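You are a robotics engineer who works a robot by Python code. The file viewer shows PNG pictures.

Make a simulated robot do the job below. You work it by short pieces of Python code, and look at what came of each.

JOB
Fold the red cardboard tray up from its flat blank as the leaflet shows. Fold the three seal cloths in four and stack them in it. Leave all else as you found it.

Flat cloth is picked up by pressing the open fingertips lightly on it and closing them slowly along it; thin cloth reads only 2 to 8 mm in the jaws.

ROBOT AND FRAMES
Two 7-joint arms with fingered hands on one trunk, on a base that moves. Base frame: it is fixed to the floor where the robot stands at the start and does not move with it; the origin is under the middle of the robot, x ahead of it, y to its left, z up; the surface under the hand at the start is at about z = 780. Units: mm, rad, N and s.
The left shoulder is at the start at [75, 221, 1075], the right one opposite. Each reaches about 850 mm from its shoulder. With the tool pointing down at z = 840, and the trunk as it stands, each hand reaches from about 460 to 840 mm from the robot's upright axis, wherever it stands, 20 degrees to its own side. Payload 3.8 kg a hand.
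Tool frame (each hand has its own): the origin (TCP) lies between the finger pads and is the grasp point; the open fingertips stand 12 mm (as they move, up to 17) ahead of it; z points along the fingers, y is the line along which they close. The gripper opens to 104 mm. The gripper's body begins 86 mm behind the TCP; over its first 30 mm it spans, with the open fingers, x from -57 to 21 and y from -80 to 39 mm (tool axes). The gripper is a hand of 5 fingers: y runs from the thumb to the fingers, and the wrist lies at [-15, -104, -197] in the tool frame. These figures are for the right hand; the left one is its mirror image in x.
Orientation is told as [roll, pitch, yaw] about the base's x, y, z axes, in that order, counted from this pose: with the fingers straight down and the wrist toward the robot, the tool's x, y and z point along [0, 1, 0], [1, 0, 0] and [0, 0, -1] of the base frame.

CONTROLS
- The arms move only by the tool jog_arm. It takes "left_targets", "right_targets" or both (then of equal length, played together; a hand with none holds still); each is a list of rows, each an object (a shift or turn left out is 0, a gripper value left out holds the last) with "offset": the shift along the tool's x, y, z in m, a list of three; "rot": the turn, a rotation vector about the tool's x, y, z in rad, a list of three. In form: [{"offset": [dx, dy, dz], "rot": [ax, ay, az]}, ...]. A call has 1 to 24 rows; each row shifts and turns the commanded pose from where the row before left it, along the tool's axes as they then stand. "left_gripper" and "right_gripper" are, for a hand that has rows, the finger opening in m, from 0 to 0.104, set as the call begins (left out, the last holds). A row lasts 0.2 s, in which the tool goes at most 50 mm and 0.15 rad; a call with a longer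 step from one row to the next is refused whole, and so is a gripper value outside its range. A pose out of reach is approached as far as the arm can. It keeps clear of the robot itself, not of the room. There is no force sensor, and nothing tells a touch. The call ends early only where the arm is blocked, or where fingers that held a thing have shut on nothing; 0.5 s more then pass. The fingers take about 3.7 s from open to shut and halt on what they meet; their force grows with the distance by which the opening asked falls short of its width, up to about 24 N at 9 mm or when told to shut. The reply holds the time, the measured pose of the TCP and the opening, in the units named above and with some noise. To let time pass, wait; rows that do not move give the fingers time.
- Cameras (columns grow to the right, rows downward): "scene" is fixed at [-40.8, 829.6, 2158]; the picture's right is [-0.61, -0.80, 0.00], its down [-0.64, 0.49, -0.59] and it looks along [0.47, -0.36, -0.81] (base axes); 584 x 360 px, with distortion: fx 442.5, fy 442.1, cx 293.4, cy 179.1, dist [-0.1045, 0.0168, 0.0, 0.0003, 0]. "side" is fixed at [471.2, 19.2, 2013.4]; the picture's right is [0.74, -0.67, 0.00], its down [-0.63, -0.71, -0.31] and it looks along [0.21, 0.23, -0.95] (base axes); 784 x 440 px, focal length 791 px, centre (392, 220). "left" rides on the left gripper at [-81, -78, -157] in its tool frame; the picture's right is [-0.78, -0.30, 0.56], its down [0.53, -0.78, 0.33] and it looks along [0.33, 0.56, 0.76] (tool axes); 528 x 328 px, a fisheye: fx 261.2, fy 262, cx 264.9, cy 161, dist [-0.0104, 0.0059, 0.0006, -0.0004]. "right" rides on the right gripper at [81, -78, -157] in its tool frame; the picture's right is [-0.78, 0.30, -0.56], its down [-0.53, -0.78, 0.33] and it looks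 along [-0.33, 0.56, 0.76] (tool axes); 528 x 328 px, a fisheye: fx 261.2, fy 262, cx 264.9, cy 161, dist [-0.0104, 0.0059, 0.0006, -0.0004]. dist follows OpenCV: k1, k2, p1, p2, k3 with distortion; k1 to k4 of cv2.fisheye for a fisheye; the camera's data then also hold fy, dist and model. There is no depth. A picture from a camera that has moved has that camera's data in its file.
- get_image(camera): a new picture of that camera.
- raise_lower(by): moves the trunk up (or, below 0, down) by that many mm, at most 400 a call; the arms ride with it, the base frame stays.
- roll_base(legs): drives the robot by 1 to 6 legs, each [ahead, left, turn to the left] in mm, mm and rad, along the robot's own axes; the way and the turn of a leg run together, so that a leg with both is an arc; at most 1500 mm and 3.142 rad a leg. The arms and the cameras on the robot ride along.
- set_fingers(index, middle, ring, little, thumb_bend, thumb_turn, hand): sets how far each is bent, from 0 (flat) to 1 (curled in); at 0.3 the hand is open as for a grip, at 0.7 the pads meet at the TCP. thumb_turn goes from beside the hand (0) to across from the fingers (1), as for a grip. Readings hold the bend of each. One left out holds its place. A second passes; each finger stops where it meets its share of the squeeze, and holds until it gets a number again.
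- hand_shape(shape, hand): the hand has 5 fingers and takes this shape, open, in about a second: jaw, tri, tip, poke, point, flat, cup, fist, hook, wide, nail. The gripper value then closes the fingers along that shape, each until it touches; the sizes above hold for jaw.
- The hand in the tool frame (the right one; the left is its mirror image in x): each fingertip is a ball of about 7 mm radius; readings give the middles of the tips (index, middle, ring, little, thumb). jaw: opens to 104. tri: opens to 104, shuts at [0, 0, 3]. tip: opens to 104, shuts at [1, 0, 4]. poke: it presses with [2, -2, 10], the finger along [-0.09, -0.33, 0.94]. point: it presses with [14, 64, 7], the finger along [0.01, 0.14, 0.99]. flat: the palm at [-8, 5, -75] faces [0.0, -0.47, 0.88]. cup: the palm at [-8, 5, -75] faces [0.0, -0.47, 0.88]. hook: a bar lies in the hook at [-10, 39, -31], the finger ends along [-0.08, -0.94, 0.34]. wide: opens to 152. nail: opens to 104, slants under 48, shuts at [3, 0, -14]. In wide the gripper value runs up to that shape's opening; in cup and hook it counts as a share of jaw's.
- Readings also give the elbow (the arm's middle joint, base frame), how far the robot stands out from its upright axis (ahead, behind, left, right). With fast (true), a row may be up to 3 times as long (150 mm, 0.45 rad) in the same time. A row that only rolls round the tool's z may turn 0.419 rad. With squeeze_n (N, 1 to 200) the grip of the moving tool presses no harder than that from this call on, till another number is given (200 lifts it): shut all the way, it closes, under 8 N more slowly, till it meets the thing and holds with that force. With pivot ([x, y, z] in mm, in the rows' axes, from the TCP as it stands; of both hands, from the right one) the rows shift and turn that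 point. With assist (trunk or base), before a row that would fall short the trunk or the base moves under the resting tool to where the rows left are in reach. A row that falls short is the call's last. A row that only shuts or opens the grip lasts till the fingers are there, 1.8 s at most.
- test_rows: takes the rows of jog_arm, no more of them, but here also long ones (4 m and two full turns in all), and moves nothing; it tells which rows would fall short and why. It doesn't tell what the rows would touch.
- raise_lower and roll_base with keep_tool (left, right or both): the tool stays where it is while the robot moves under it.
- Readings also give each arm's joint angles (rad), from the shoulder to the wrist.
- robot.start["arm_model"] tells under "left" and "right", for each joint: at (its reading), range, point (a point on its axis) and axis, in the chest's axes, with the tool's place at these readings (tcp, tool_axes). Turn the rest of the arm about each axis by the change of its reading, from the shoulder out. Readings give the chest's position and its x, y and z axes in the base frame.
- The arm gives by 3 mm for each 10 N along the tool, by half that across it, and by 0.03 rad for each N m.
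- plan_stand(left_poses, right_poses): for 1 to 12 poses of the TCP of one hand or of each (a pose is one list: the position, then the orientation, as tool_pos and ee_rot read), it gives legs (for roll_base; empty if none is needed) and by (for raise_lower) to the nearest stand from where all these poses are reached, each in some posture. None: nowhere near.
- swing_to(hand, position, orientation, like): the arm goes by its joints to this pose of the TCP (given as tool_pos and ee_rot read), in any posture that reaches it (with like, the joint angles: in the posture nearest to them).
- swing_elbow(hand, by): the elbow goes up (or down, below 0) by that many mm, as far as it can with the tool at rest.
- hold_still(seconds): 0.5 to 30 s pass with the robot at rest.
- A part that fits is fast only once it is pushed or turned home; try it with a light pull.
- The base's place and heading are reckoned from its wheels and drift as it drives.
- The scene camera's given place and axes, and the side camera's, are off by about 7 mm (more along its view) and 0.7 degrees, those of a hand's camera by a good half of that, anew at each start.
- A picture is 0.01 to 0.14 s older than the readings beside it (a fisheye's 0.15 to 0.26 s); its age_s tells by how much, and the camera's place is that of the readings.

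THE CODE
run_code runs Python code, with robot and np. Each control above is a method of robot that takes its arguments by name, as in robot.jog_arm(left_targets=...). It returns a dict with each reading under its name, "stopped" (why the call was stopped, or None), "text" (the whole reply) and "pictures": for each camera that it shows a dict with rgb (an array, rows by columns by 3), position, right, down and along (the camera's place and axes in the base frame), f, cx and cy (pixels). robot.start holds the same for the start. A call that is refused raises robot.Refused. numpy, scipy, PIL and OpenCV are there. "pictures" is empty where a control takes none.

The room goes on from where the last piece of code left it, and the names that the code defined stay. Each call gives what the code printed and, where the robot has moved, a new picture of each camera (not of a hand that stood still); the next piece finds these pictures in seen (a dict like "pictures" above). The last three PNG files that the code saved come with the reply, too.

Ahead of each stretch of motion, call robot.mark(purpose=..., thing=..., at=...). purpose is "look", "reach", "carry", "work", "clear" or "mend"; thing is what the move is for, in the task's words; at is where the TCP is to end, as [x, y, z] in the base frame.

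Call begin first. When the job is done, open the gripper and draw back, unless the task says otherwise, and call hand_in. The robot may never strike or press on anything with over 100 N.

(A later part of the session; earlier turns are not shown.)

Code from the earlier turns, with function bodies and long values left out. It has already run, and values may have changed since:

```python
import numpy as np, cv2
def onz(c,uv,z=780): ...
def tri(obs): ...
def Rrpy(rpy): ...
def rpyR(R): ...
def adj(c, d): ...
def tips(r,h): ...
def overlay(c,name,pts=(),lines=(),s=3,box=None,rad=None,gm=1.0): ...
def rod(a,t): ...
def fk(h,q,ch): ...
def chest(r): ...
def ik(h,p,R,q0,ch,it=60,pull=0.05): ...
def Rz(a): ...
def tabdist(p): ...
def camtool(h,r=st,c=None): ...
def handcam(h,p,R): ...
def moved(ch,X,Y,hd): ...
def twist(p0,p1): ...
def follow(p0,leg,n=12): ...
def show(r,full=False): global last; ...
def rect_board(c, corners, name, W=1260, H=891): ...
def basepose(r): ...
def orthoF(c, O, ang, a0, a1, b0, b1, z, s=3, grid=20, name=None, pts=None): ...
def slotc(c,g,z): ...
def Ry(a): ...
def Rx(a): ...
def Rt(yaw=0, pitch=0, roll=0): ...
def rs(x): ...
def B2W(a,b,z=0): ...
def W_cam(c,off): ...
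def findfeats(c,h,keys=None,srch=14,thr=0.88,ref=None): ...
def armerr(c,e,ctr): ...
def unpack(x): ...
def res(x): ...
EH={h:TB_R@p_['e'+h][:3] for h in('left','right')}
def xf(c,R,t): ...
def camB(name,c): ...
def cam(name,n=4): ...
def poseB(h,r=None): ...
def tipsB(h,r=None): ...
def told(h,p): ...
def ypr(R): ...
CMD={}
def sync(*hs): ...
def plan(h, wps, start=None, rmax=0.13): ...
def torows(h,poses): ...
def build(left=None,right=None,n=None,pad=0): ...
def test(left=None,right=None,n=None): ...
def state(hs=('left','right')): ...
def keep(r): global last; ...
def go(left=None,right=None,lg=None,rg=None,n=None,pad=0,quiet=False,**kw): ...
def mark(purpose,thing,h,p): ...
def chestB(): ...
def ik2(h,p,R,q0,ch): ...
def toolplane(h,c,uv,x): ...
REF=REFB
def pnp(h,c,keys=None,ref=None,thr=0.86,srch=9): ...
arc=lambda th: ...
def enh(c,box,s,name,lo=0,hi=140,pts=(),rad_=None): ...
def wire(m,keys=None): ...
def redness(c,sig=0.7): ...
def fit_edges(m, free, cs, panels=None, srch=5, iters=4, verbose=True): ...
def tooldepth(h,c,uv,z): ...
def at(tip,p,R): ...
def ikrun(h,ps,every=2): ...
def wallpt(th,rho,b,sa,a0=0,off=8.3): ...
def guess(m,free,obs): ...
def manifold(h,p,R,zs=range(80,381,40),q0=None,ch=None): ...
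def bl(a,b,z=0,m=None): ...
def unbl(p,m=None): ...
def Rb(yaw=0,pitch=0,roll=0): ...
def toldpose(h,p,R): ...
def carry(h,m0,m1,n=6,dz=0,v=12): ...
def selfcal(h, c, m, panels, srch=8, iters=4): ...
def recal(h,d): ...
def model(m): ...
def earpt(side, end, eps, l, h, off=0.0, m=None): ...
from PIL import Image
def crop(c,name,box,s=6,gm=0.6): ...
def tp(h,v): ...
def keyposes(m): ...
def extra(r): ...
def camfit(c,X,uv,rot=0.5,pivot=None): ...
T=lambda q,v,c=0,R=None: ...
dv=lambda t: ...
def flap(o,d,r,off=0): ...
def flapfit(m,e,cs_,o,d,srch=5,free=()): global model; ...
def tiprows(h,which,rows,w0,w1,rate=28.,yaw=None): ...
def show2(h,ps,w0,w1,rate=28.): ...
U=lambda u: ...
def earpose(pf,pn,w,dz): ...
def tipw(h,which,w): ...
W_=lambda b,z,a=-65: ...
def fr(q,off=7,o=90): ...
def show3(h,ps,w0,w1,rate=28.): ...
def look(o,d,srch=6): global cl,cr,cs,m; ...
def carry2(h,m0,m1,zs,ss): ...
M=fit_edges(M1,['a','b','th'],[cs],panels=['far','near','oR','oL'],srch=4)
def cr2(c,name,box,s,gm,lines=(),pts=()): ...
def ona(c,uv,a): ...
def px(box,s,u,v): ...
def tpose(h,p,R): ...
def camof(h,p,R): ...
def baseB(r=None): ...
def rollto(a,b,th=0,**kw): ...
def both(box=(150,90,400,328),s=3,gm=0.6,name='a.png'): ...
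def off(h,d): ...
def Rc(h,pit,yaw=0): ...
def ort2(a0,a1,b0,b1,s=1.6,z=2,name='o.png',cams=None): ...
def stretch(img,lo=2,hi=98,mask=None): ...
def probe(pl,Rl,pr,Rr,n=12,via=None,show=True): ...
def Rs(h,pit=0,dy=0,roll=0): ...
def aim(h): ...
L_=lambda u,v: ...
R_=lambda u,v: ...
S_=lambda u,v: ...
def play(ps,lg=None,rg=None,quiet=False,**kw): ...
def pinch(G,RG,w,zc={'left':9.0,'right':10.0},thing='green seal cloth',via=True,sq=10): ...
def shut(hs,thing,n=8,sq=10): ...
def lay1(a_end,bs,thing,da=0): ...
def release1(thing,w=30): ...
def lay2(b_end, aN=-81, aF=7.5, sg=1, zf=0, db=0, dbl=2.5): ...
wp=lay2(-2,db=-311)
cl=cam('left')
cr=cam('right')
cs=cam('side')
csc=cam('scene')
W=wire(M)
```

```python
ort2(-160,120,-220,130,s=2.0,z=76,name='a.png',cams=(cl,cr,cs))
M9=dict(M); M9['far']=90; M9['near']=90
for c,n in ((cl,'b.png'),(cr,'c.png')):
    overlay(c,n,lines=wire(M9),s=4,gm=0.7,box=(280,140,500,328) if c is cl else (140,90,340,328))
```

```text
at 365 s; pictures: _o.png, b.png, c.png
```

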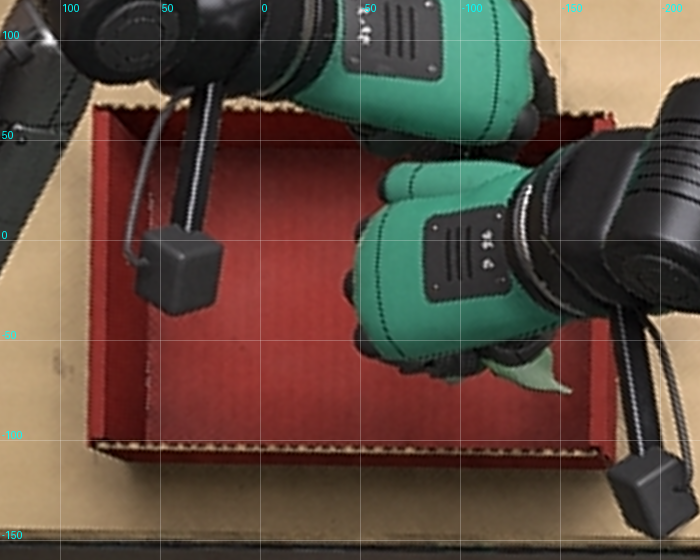

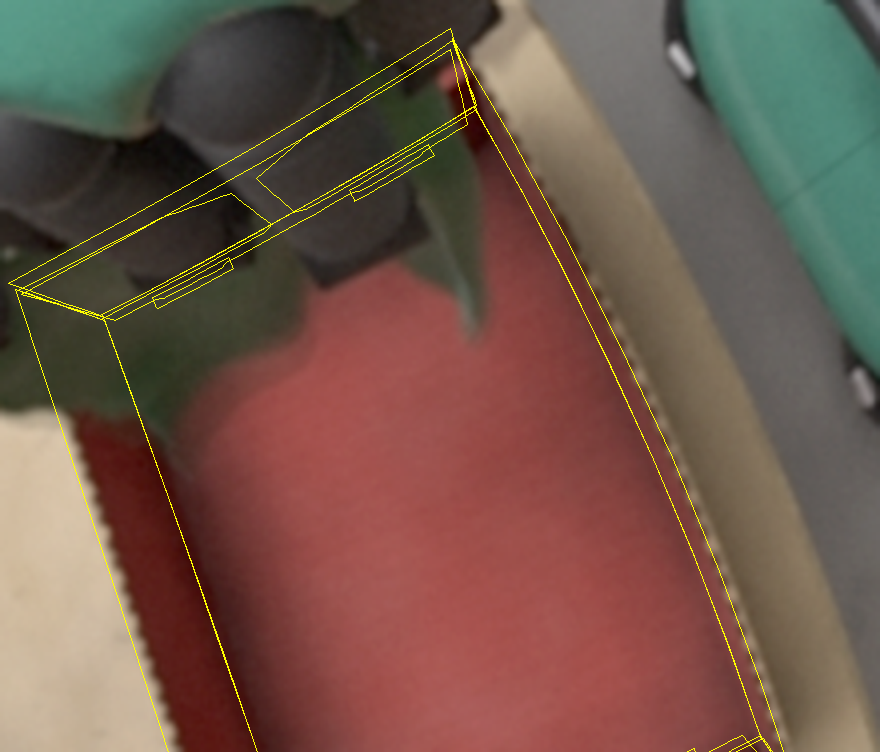

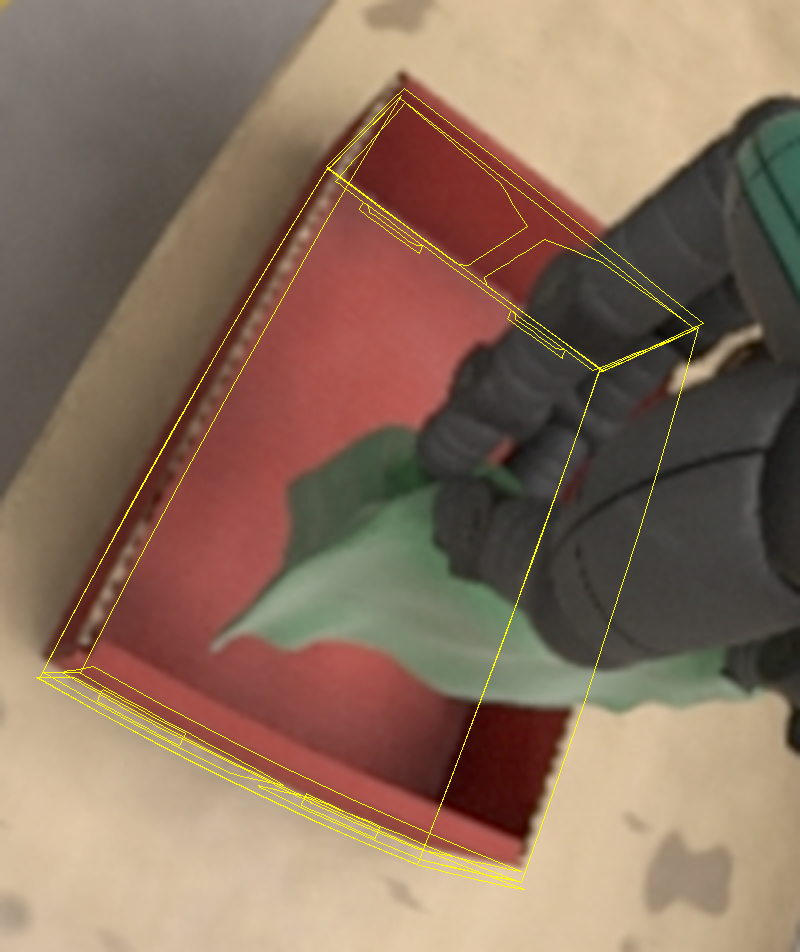

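```python
br=(140,90,340,328); bl=(280,140,500,328)
for u,v in ((78,655),(180,465),(402,73),(526,868),(572,715)): print('R',np.round(onz(cr,px(br,4,u,v),76),1))
for u,v in ((66,416),(178,745),(520,150),(640,380),(765,690)): print('L',np.round(onz(cl,px(bl,4,u,v),76),1))
print([np.round(np.array(l),0).tolist() for l in wire(M9)[:3]])
```

```text
R [-110.3 -164.    76. ]
R [-108.6  -95.9   76. ]
R [-107.2   91.3   76. ]
R [  60.5 -166.1   76. ]
R [  58.6 -106.6   76. ]
L [  59.2 -121.8   76. ]
L [60.8 -7.4 76. ]
L [-106.7 -125.3   76. ]
L [-105.5  -48.7   76. ]
L [-103.1   48.5   76. ]
[[[67.0, 82.0, 1.0], [62.0, -174.0, 1.0], [-107.0, -171.0, 1.0], [-102.0, 85.0, 1.0], [67.0, 82.0, 1.0]], [[67.0, 80.0, 1.0], [67.0, 80.0, 74.0], [62.0, -171.0, 74.0], [62.0, -171.0, 1.0], [67.0, 80.0, 1.0]], [[67.0, 80.0, 4.0], [-8.0, 81.0, 5.0], [-13.0, 81.0, 9.0], [-13.0, 81.0, 57.0], [11.0, 81.0, 68.0], [67.0, 80.0, 72.0], [67.0, 80.0, 4.0]]]
at 365 s; pictures: none, as the robot has not moved
```

```python
print(REF)
print(onz(cr,(311,307.5),0),onz(cl,(243.5,268),0),onz(cr,(240,92),0))
try:
    eR=pnp('right',cr); eL=pnp('left',cl)
except Exception as e: print(e)
print(EH)
```

```text
{'slotLF': array([ 44.85159723, 121.65769111,   1.        ]), 'slotLN': array([-43.95025609, 121.74755783,   1.        ]), 'slotRF': array([  45.57043148, -121.75304355,    1.        ]), 'slotRN': array([ -44.37304918, -122.29549324,    1.        ]), 'st1': array([ 72.44902874, 419.5418117 ,   0.        ]), 'st2': array([236.27598058, 339.96153126,   0.        ]), 'st3': array([178.431032  ,  61.68249238,   0.        ]), 'st4': array([ 215.66139719, -146.48147283,    0.        ]), 'st5': array([ 241.85536213, -563.82958107,    0.        ]), 'purNR': array([274.47772937, 163.35326558,   1.        ]), 'grFL':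 array([ 172.31731478, -303.4201507 ,    1.        ]), 'grFR': array([ 178.95958905, -562.19886902,    1.        ]), 'bluNL': array([ 269.9014498 , -528.23581118,    1.        ]), 'standNL': array([307.16353463,  91.93420702,   3.        ]), 'standNR': array([ 302.92861088, -328.32121162,    3.        ]), 'st7': array([ 150.47451237, -575.06882211,    0.        ]), 'st8': array([-92.14657576, 304.1363974 ,   0.        ]), 'st9': array([ 189.30585888, -189.02048995,    0.        ]), 'ELf': array([ 79.04699657, 279.5574269 ,   2.        ]), 'ELn': array([-78.54038309, 279.54801334,   2.        ]), 'ERf': array([  79.08347333, -279.69954508,    2.        ]), 'ERn': array([ -78.57662316, -279.66397177,    2.        ]), 'kLf': array([ 85.05619541, 203.05285642,   2.        ]), 'kLn': array([-85.04881269, 203.0493356 ,   2.        ]), 'kRf': array([  85.08470067, -203.13501615,    2.        ]), 'kRn': array([ -85.077313  , -203.10327001,    2.        ]), 'eLf': array([142.09813247, 202.05387957,   2.        ]), 'eRf': array([ 142.14552119, -202.14483533,    2.        ]), 'gLf': array([ 86.06229774, 127.03837638,   2.        ]), 'gLn': array([-86.05473935, 127.04148987,   2.        ]), 'gRf': array([  86.08034091, -127.07928512,    2.        ]), 'gRn': array([ -86.07277934, -127.05384849,    2.        ])}
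[ 2.06717732e+02 -1.33896853e+02 -5.68434189e-14] [ 208.32512187 -141.67946547    0.        ] [-111.94112674  198.43682583    0.        ]
right ['st8'] shift [ 5.  -1.9 -1.9] turn [-0.16 -0.1  -0.19] cost 1.2
need at least one array to concatenate
{'left': array([ 4.06652712,  6.54572809, -1.54832123]), 'right': array([-4.20175276, -0.04274586, -4.30449619])}
at 365 s; pictures: none, as the robot has not moved
```

```python
for h in ('left','right'): recal(h,[3,-7,0])
wp=lay2(-2,aN=-80.5,aF=7.5,dbl=3)
mark('carry','green seal cloth',h='right',p=wp['right'][-1][0])
go(**wp,pad=1)
cl=cam('left'); cr=cam('right'); cs=cam('side'); csc=cam('scene')
both(box=(100,60,528,328),s=2,name='a.png')
crop(cs,'b.png',(230,130,520,400),s=3,gm=0.8)
crop(csc,'c.png',(240,120,360,250),s=7,gm=0.8)
```

```text
left p [ 7.6  1.2 33.5] ypr [-89.  -12.1  -0.2] err [ 0.1  0.2 -0.5] [-0.1  0.2  0. ] w 0.0 q [ 1.05  0.61 -0.63  1.38  1.66 -1.44 -1.11]
   tips [[0.5, -4.9, 29.6], [18.4, -2.6, 30.2], [35.9, 2.7, 33.4], [50.2, 3.1, 45.0], [6.5, 9.2, 26.6]]
right p [-80.4  -2.3  34.6] ypr [91.1 11.9 -0.1] err [ 0.1 -0.3  0.6] [ 0.1 -0.1  0.1] w 0.0 q [ 1.6   0.12 -1.44  1.36  1.52 -1.22 -0.4 ]
   tips [[-88.0, 1.1, 29.8], [-69.5, 2.6, 31.1], [-52.8, -0.1, 34.7], [-37.6, 2.8, 46.1], [-78.1, -10.7, 34.7]]
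at 371 s; pictures: scene, right, left, side, a.png, b.png, c.png
```

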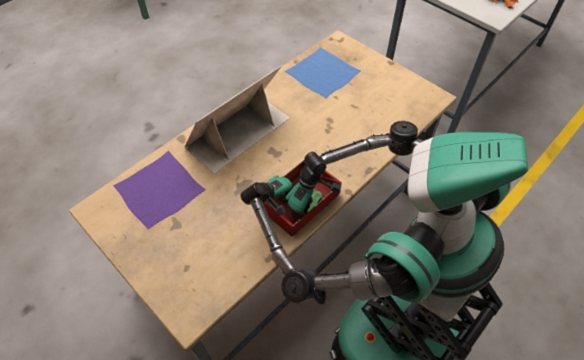

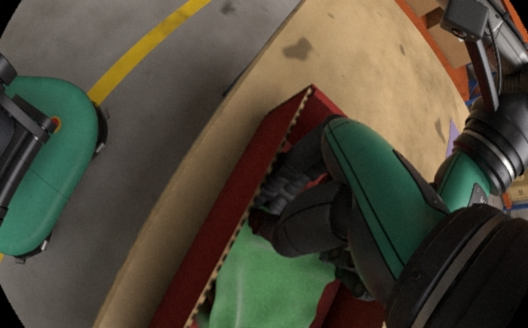

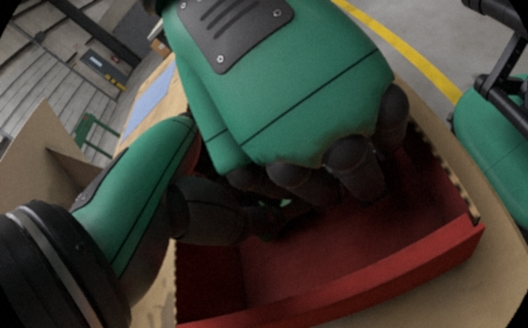

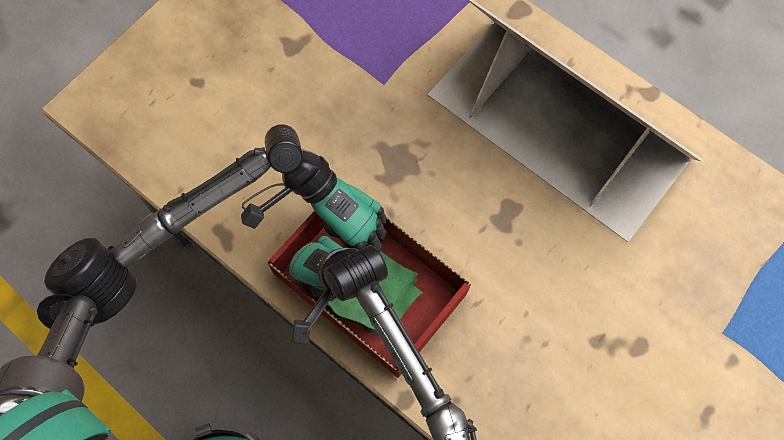

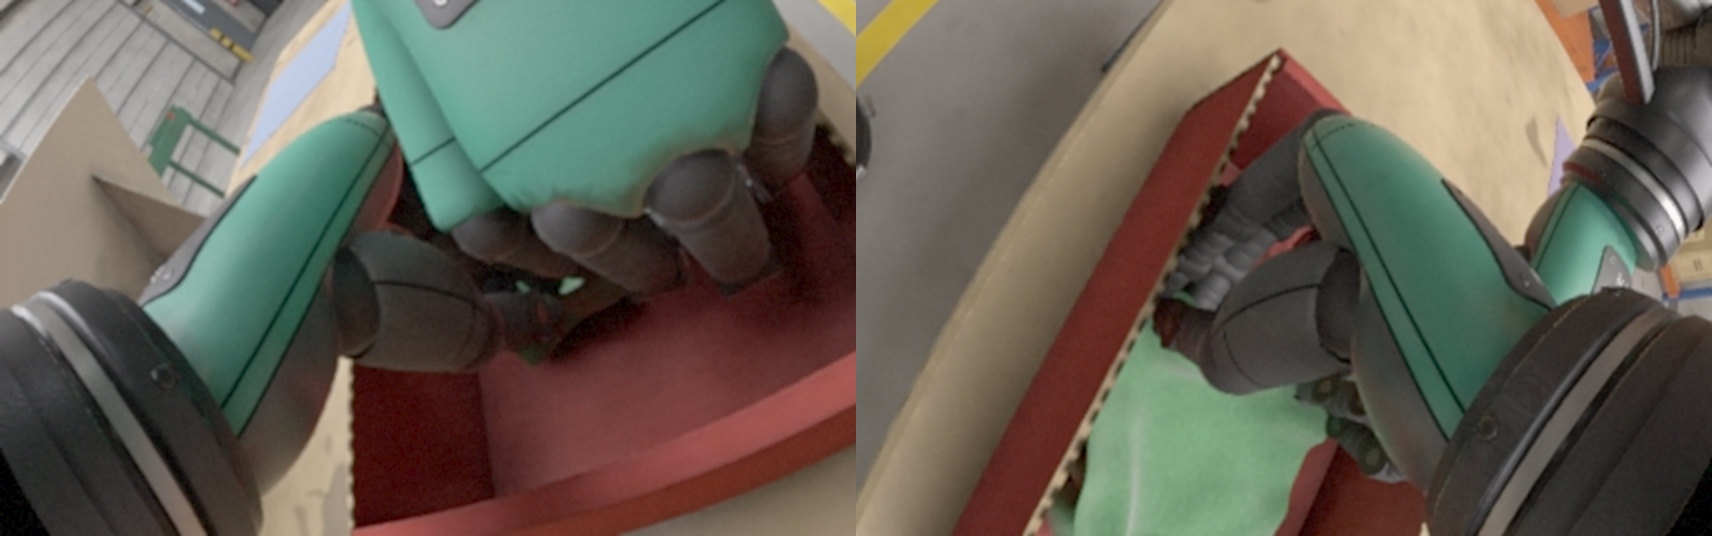

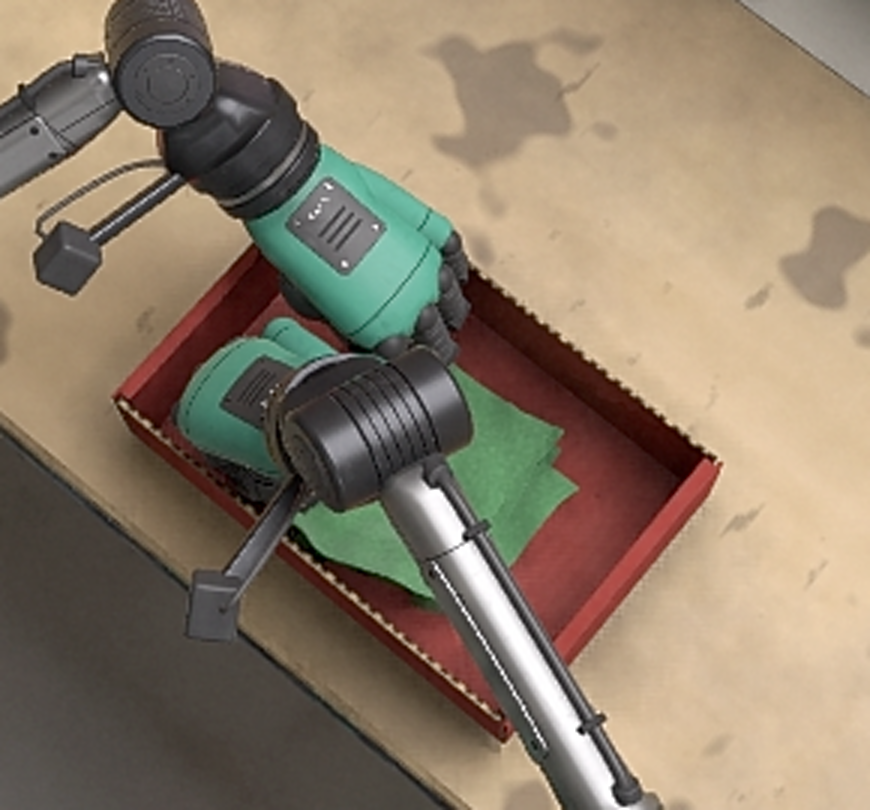

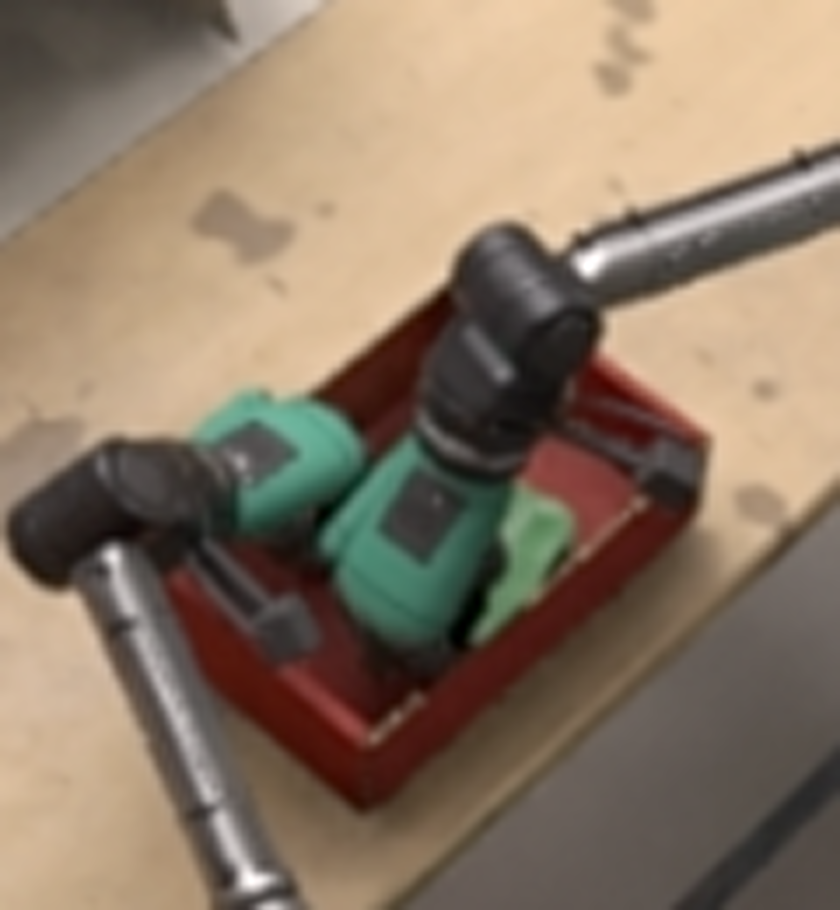

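```python
def release2(thing,sg=1,w=28,zt=120):
    wp={}
    for h,yw,m in(('left',-89,-1),('right',91,1)):
        z0=CMD[h][0][2]
        wp[h]=[(off(h,[0,1.5*sg,-2]),None,0.7),(off(h,[0,5*sg,6]),None,3),(off(h,[0,3*sg,40]),Rt(yw,m*sg*6,0),10,10),(off(h,[0,0,zt-z0]),Rt(yw,0,0),14)]
    mark('clear',thing,h='right',p=wp['right'][-1][0]); return go(**wp,lg=w,rg=w,pad=1)
release2('green seal cloth')
cl=cam('left'); cr=cam('right'); cs=cam('side'); csc=cam('scene')
both(box=(100,60,528,328),s=2,name='a.png')
crop(cs,'b.png',(230,130,520,400),s=3,gm=0.8)
crop(csc,'c.png',(240,120,360,250),s=7,gm=0.8)
```

```text
left p [  7.5   1.6 119.6] ypr [-89.    0.2  -0. ] err [ 0.   0.6 -0.4] [ 0.2  0.  -0. ] w 27.9 q [ 1.29  0.58 -0.7   1.44  1.56 -1.64 -0.88]
   tips [[2.2, -19.7, 115.5], [19.2, -19.5, 114.7], [34.9, -20.2, 119.4], [49.6, -22.0, 132.5], [7.0, 23.6, 116.4]]
right p [-80.   -2.6 120.2] ypr [91.2  0.1 -0.1] err [ 0.5 -0.6  0.2] [-0.1 -0.1  0.2] w 29.2 q [ 1.63  0.24 -1.29  1.48  1.62 -1.2  -0.41]
   tips [[-86.2, 18.2, 117.2], [-69.4, 19.3, 116.6], [-52.8, 19.0, 119.8], [-39.1, 22.4, 132.6], [-80.0, -24.5, 117.3]]
at 375 s; pictures: scene, right, left, side, a.png, b.png, c.png
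```

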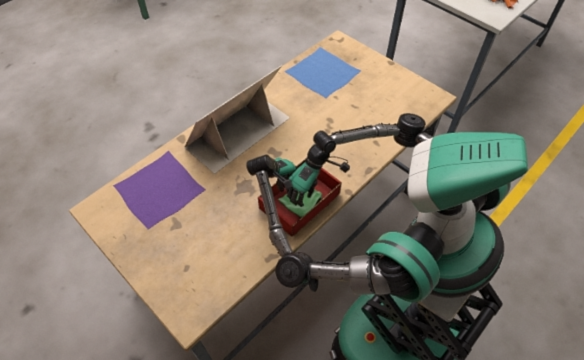

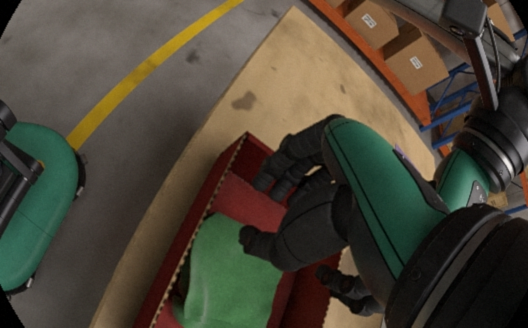

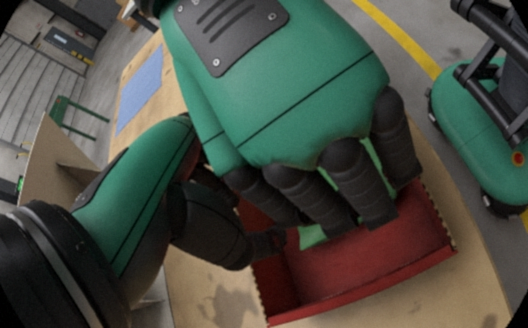

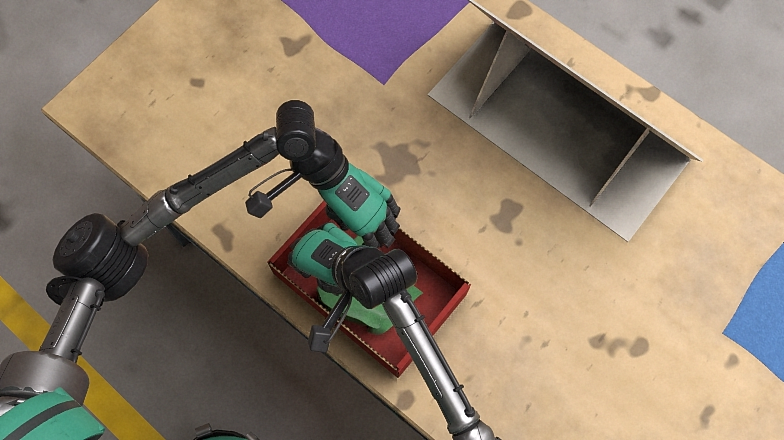

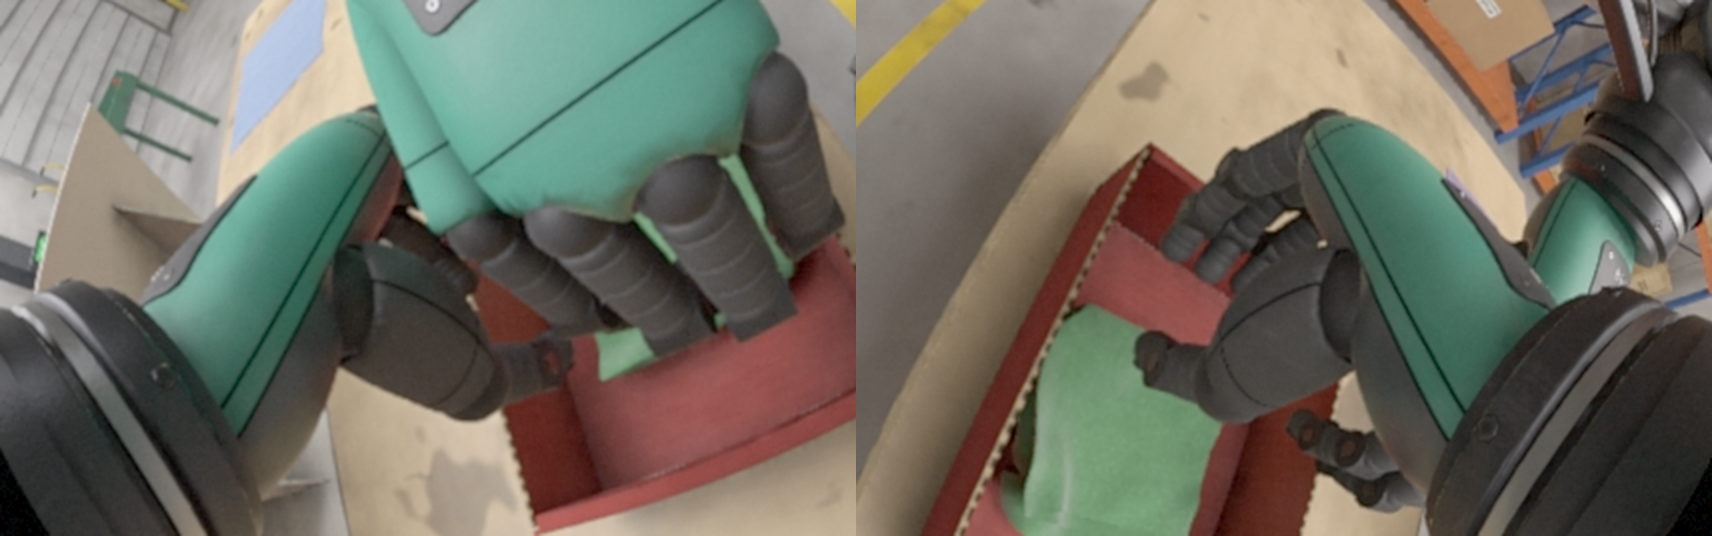

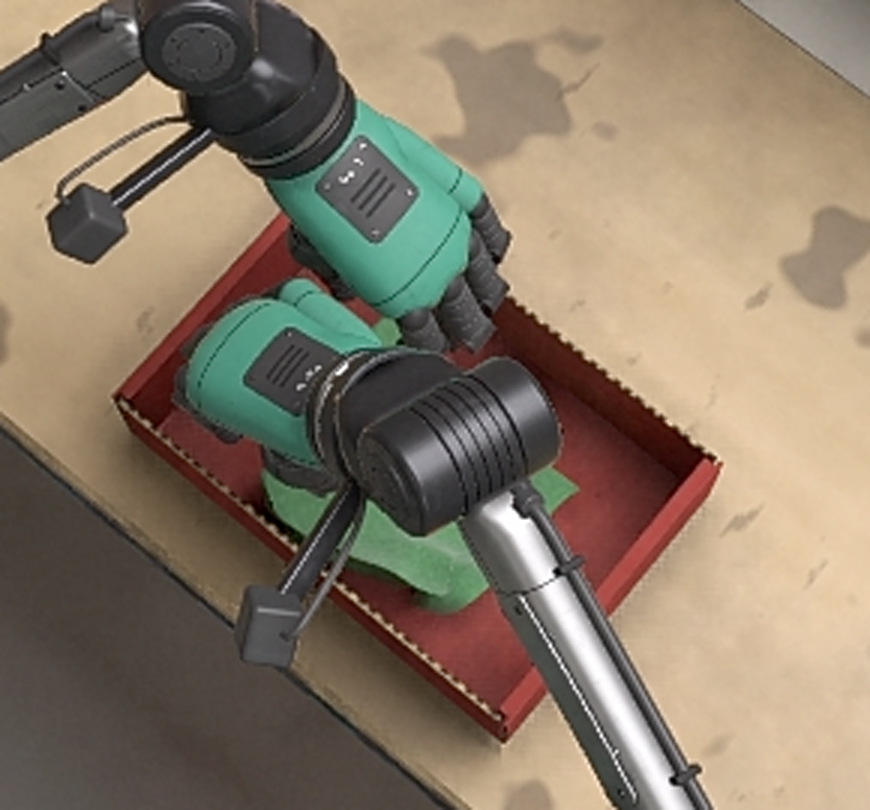

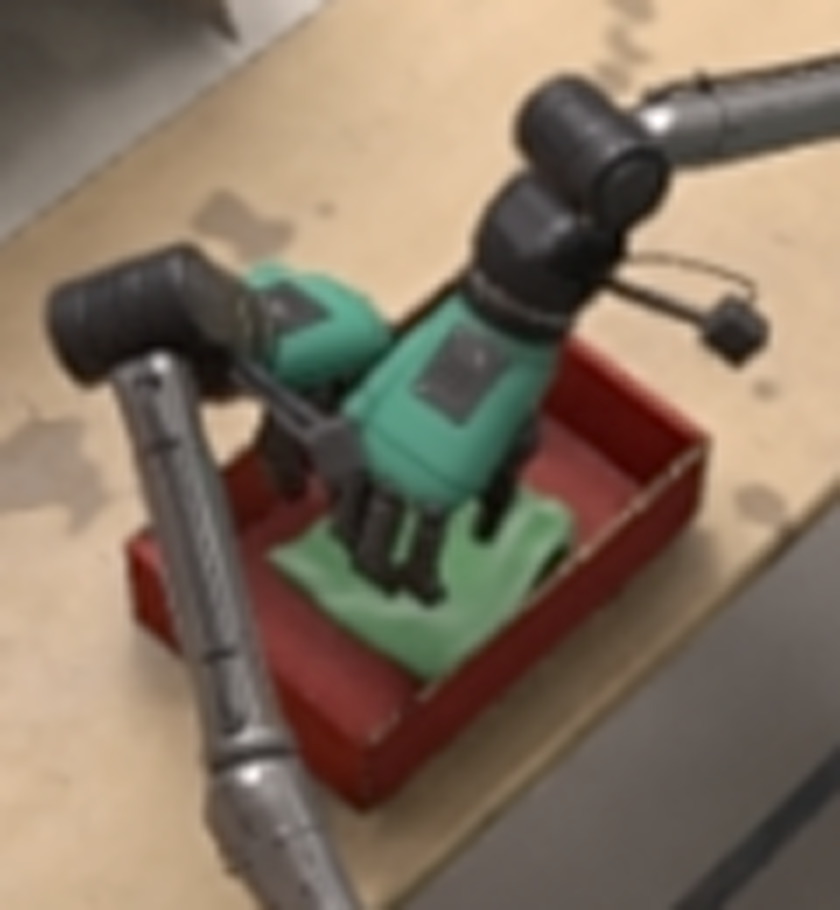

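```python
wl=[(np.array([14,55,140.]),Rt(-78,0,0),16,25),(np.array([30,45,150.]),Rt(-40,0,-1.5),16,20),(np.array([35,-10,150.]),Rc('left',0),16)]
wr=[(np.array([-78,-90,140.]),Rt(84,0,0),20,30),(np.array([-30,-180,150.]),Rt(45,0,1.5),22,25),(np.array([35,-220,150.]),Rc('right',0),20)]
ps=build(left=wl,right=wr)
print(type(ps))
for i in range(len(ps['left'])):
    print(i,np.round(ps['left'][i][0]),np.round(ypr(ps['left'][i][1])[0]),np.round(ps['right'][i][0]),np.round(ypr(ps['right'][i][1])[0]))
test(left=wl,right=wr)
```

```text
<class 'dict'>
0 [  9.  14. 125.] -86.0 [-80. -21. 124.] 90.0
1 [ 11.  26. 129.] -84.0 [-79. -39. 128.] 88.0
2 [ 12.  38. 134.] -81.0 [-79. -58. 133.] 87.0
3 [ 14.  45. 137.] -79.0 [-77. -76. 137.] 85.0
4 [ 16.  49. 140.] -74.0 [-74. -93. 140.] 82.0
5 [ 19.  51. 143.] -67.0 [ -67. -110.  142.] 75.0
6 [ 21.  50. 144.] -61.0 [ -58. -127.  144.] 68.0
7 [ 24.  49. 146.] -55.0 [ -50. -143.  146.] 61.0
8 [ 26.  46. 147.] -48.0 [ -41. -159.  148.] 54.0
9 [ 28.  42. 149.] -42.0 [ -32. -173.  149.] 47.0
10 [ 30.  36. 149.] -36.0 [ -21. -184.  150.] 40.0
11 [ 31.  29. 150.] -30.0 [ -10. -192.  150.] 33.0
12 [ 32.  19. 150.] -23.0 [   1. -199.  150.] 26.0
13 [ 33.   9. 150.] -17.0 [  12. -206.  150.] 19.0
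14 [ 34.  -0. 150.] -11.0 [  24. -213.  150.] 12.0
15 [ 35. -10. 150.] -5.0 [  35. -220.  150.] 5.0
16 rows: every row is in reach
left fingertips at the last pose, as now bent (base frame): [[741.0, 285.0, 926.0], [738.0, 302.0, 925.0], [737.0, 318.0, 928.0], [738.0, 334.0, 941.0], [696.0, 286.0, 927.0]]
right fingertips at the last pose, as now bent (base frame): [[781.0, 101.0, 928.0], [785.0, 85.0, 929.0], [790.0, 68.0, 931.0], [796.0, 55.0, 942.0], [741.0, 84.0, 929.0]]
at 375 s; pictures: scene, side
```

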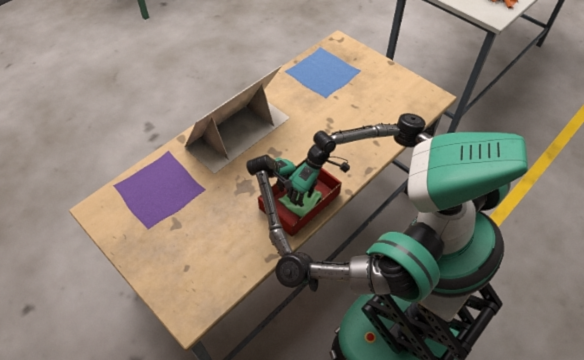

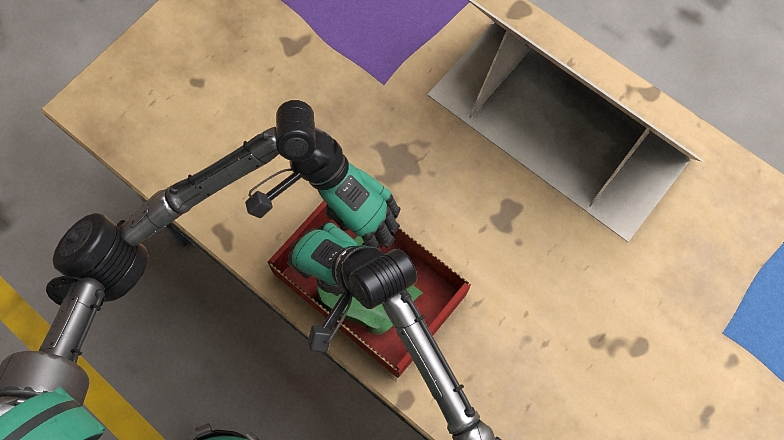

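```python
wl=[(np.array([13,32,138.]),Rt(-80,0,0),16,15),(np.array([25,45,150.]),Rt(-42,0,-1.5),16,10),(np.array([35,48,150.]),Rc('left',0),16)]
wr=[(np.array([-77,-85,138.]),Rt(84,0,0),20,30),(np.array([-30,-150,150.]),Rt(45,0,1.5),22,25),(np.array([35,-165,150.]),Rc('right',0),20)]
mark('clear','green seal cloth',h='right',p=wr[-1][0])
go(left=wl,right=wr,pad=1)
cl=cam('left'); cr=cam('right'); cs=cam('side'); csc=cam('scene')
ort2(-130,90,-190,100,s=2.2,z=8,name='a.png')
crop(cs,'b.png',(230,130,520,400),s=3,gm=0.8)
crop(csc,'c.png',(240,120,360,250),s=7,gm=0.8)
```

```text
left p [ 35.1  48.7 149.8] ypr [-4.3  0.1 -2.9] err [ 0.1  0.7 -0.2] [0.1 0.1 0.2] w 27.9 q [ 1.25  0.76 -0.74  1.85  0.88 -1.55  0.68]
   tips [[55.8, 41.2, 146.0], [57.2, 58.1, 144.4], [59.3, 73.9, 148.3], [62.6, 89.1, 160.6], [13.2, 50.1, 146.5]]
right p [  34.6 -165.5  149.5] ypr [4.4 0.  3. ] err [-0.4 -0.5 -0.5] [-0.  -0.  -0.1] w 29.2 q [ 1.74  0.54 -1.34  1.69  1.   -1.41  1.08]
   tips [[55.0, -157.9, 146.8], [57.1, -174.6, 145.4], [57.7, -191.3, 147.6], [61.9, -205.5, 159.7], [12.7, -166.5, 146.6]]
at 379 s; pictures: scene, right, left, side, a.png, b.png, c.png
```

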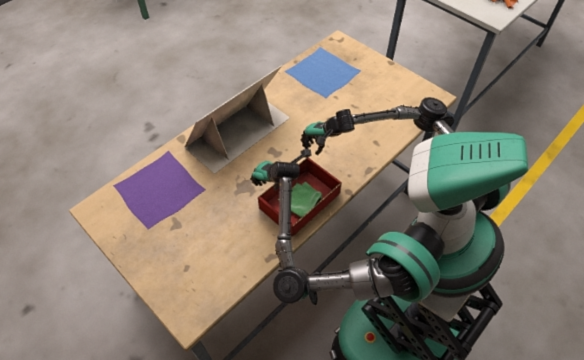

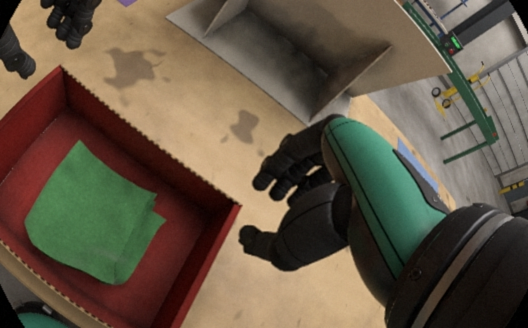

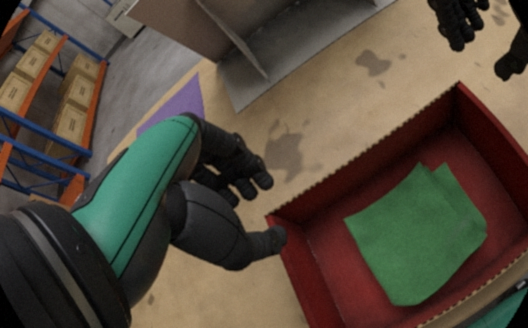

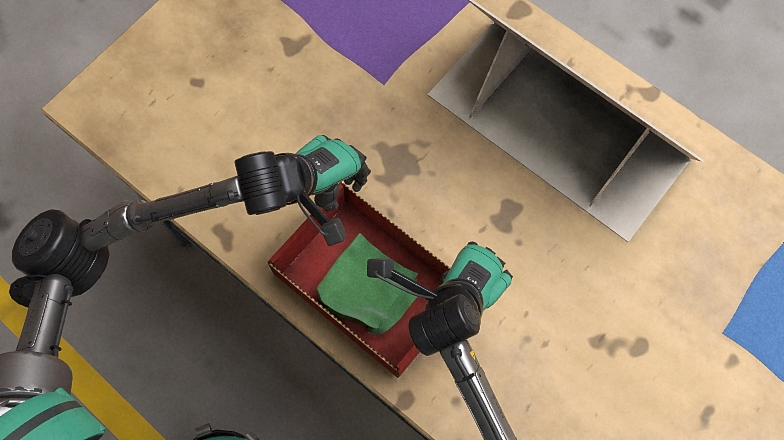

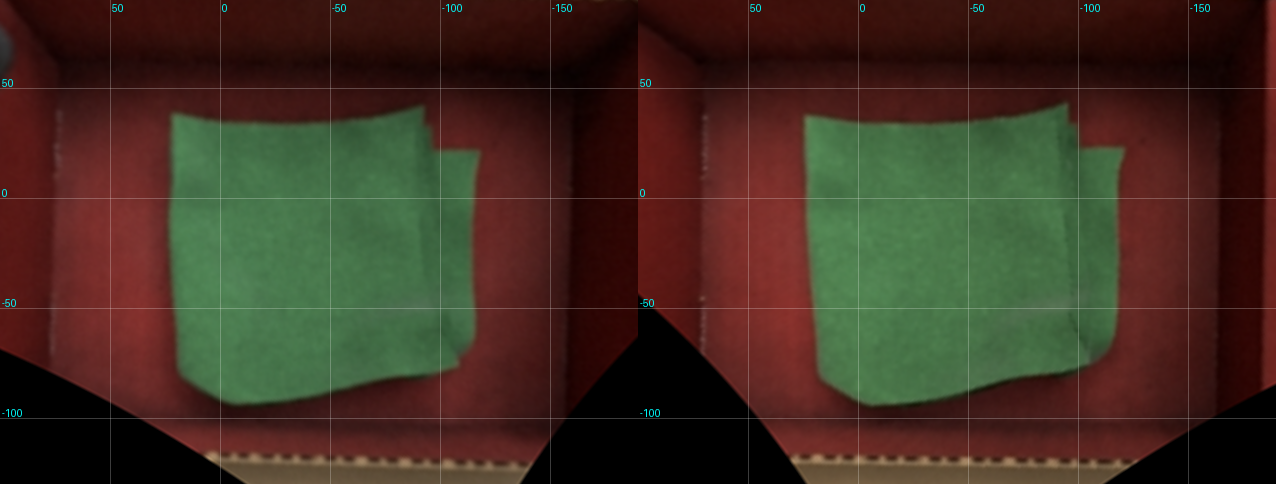

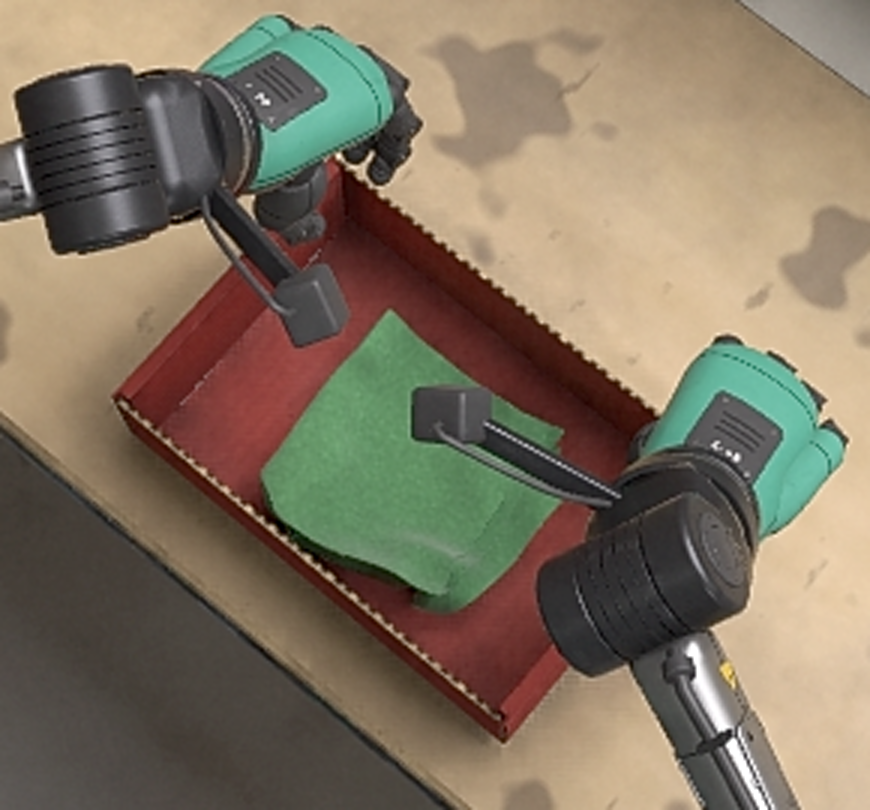

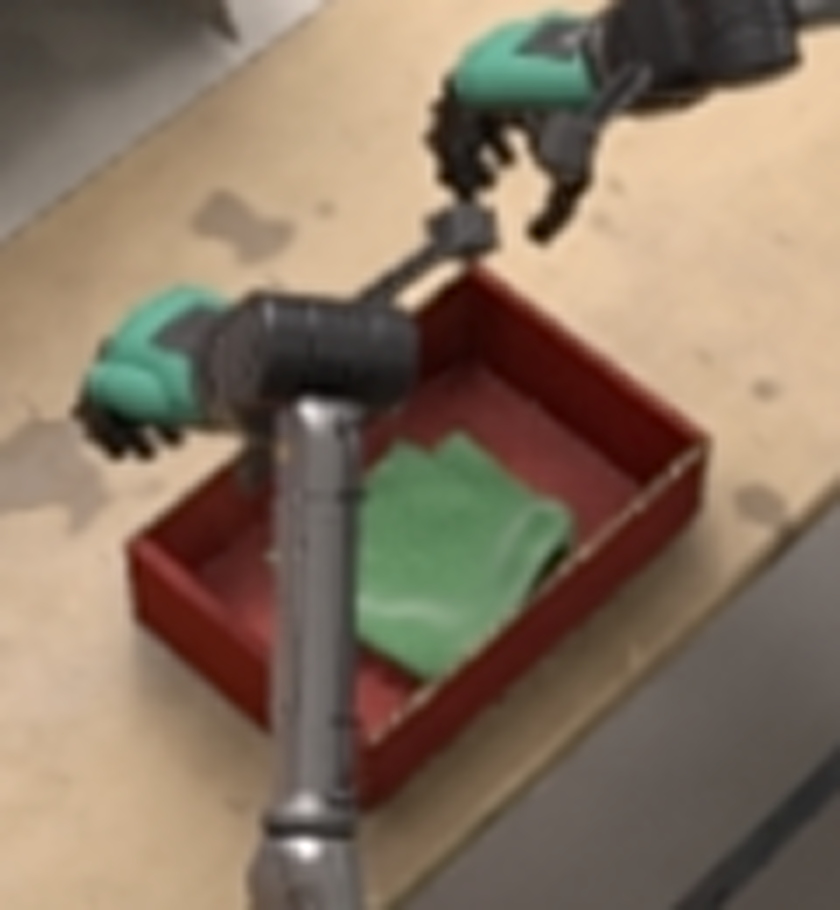

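```python
cs=cam('side',8); cl=cam('left',8); cr=cam('right',8); csc=cam('scene',8)
crop(cs,'a.png',(305,225,430,345),s=8,gm=0.7)
ims=[cr2(cl,None,(330,145,500,320),5,0.7),cr2(cr,None,(10,125,180,300),5,0.7)]
im=Image.new('RGB',(1700,875)); im.paste(ims[0],(0,0)); im.paste(ims[1],(850,0)); im.save('b.png')
crop(csc,'c.png',(280,172,335,227),s=14,gm=0.8)
```

```text
at 379 s; pictures: a.png, b.png, c.png
```

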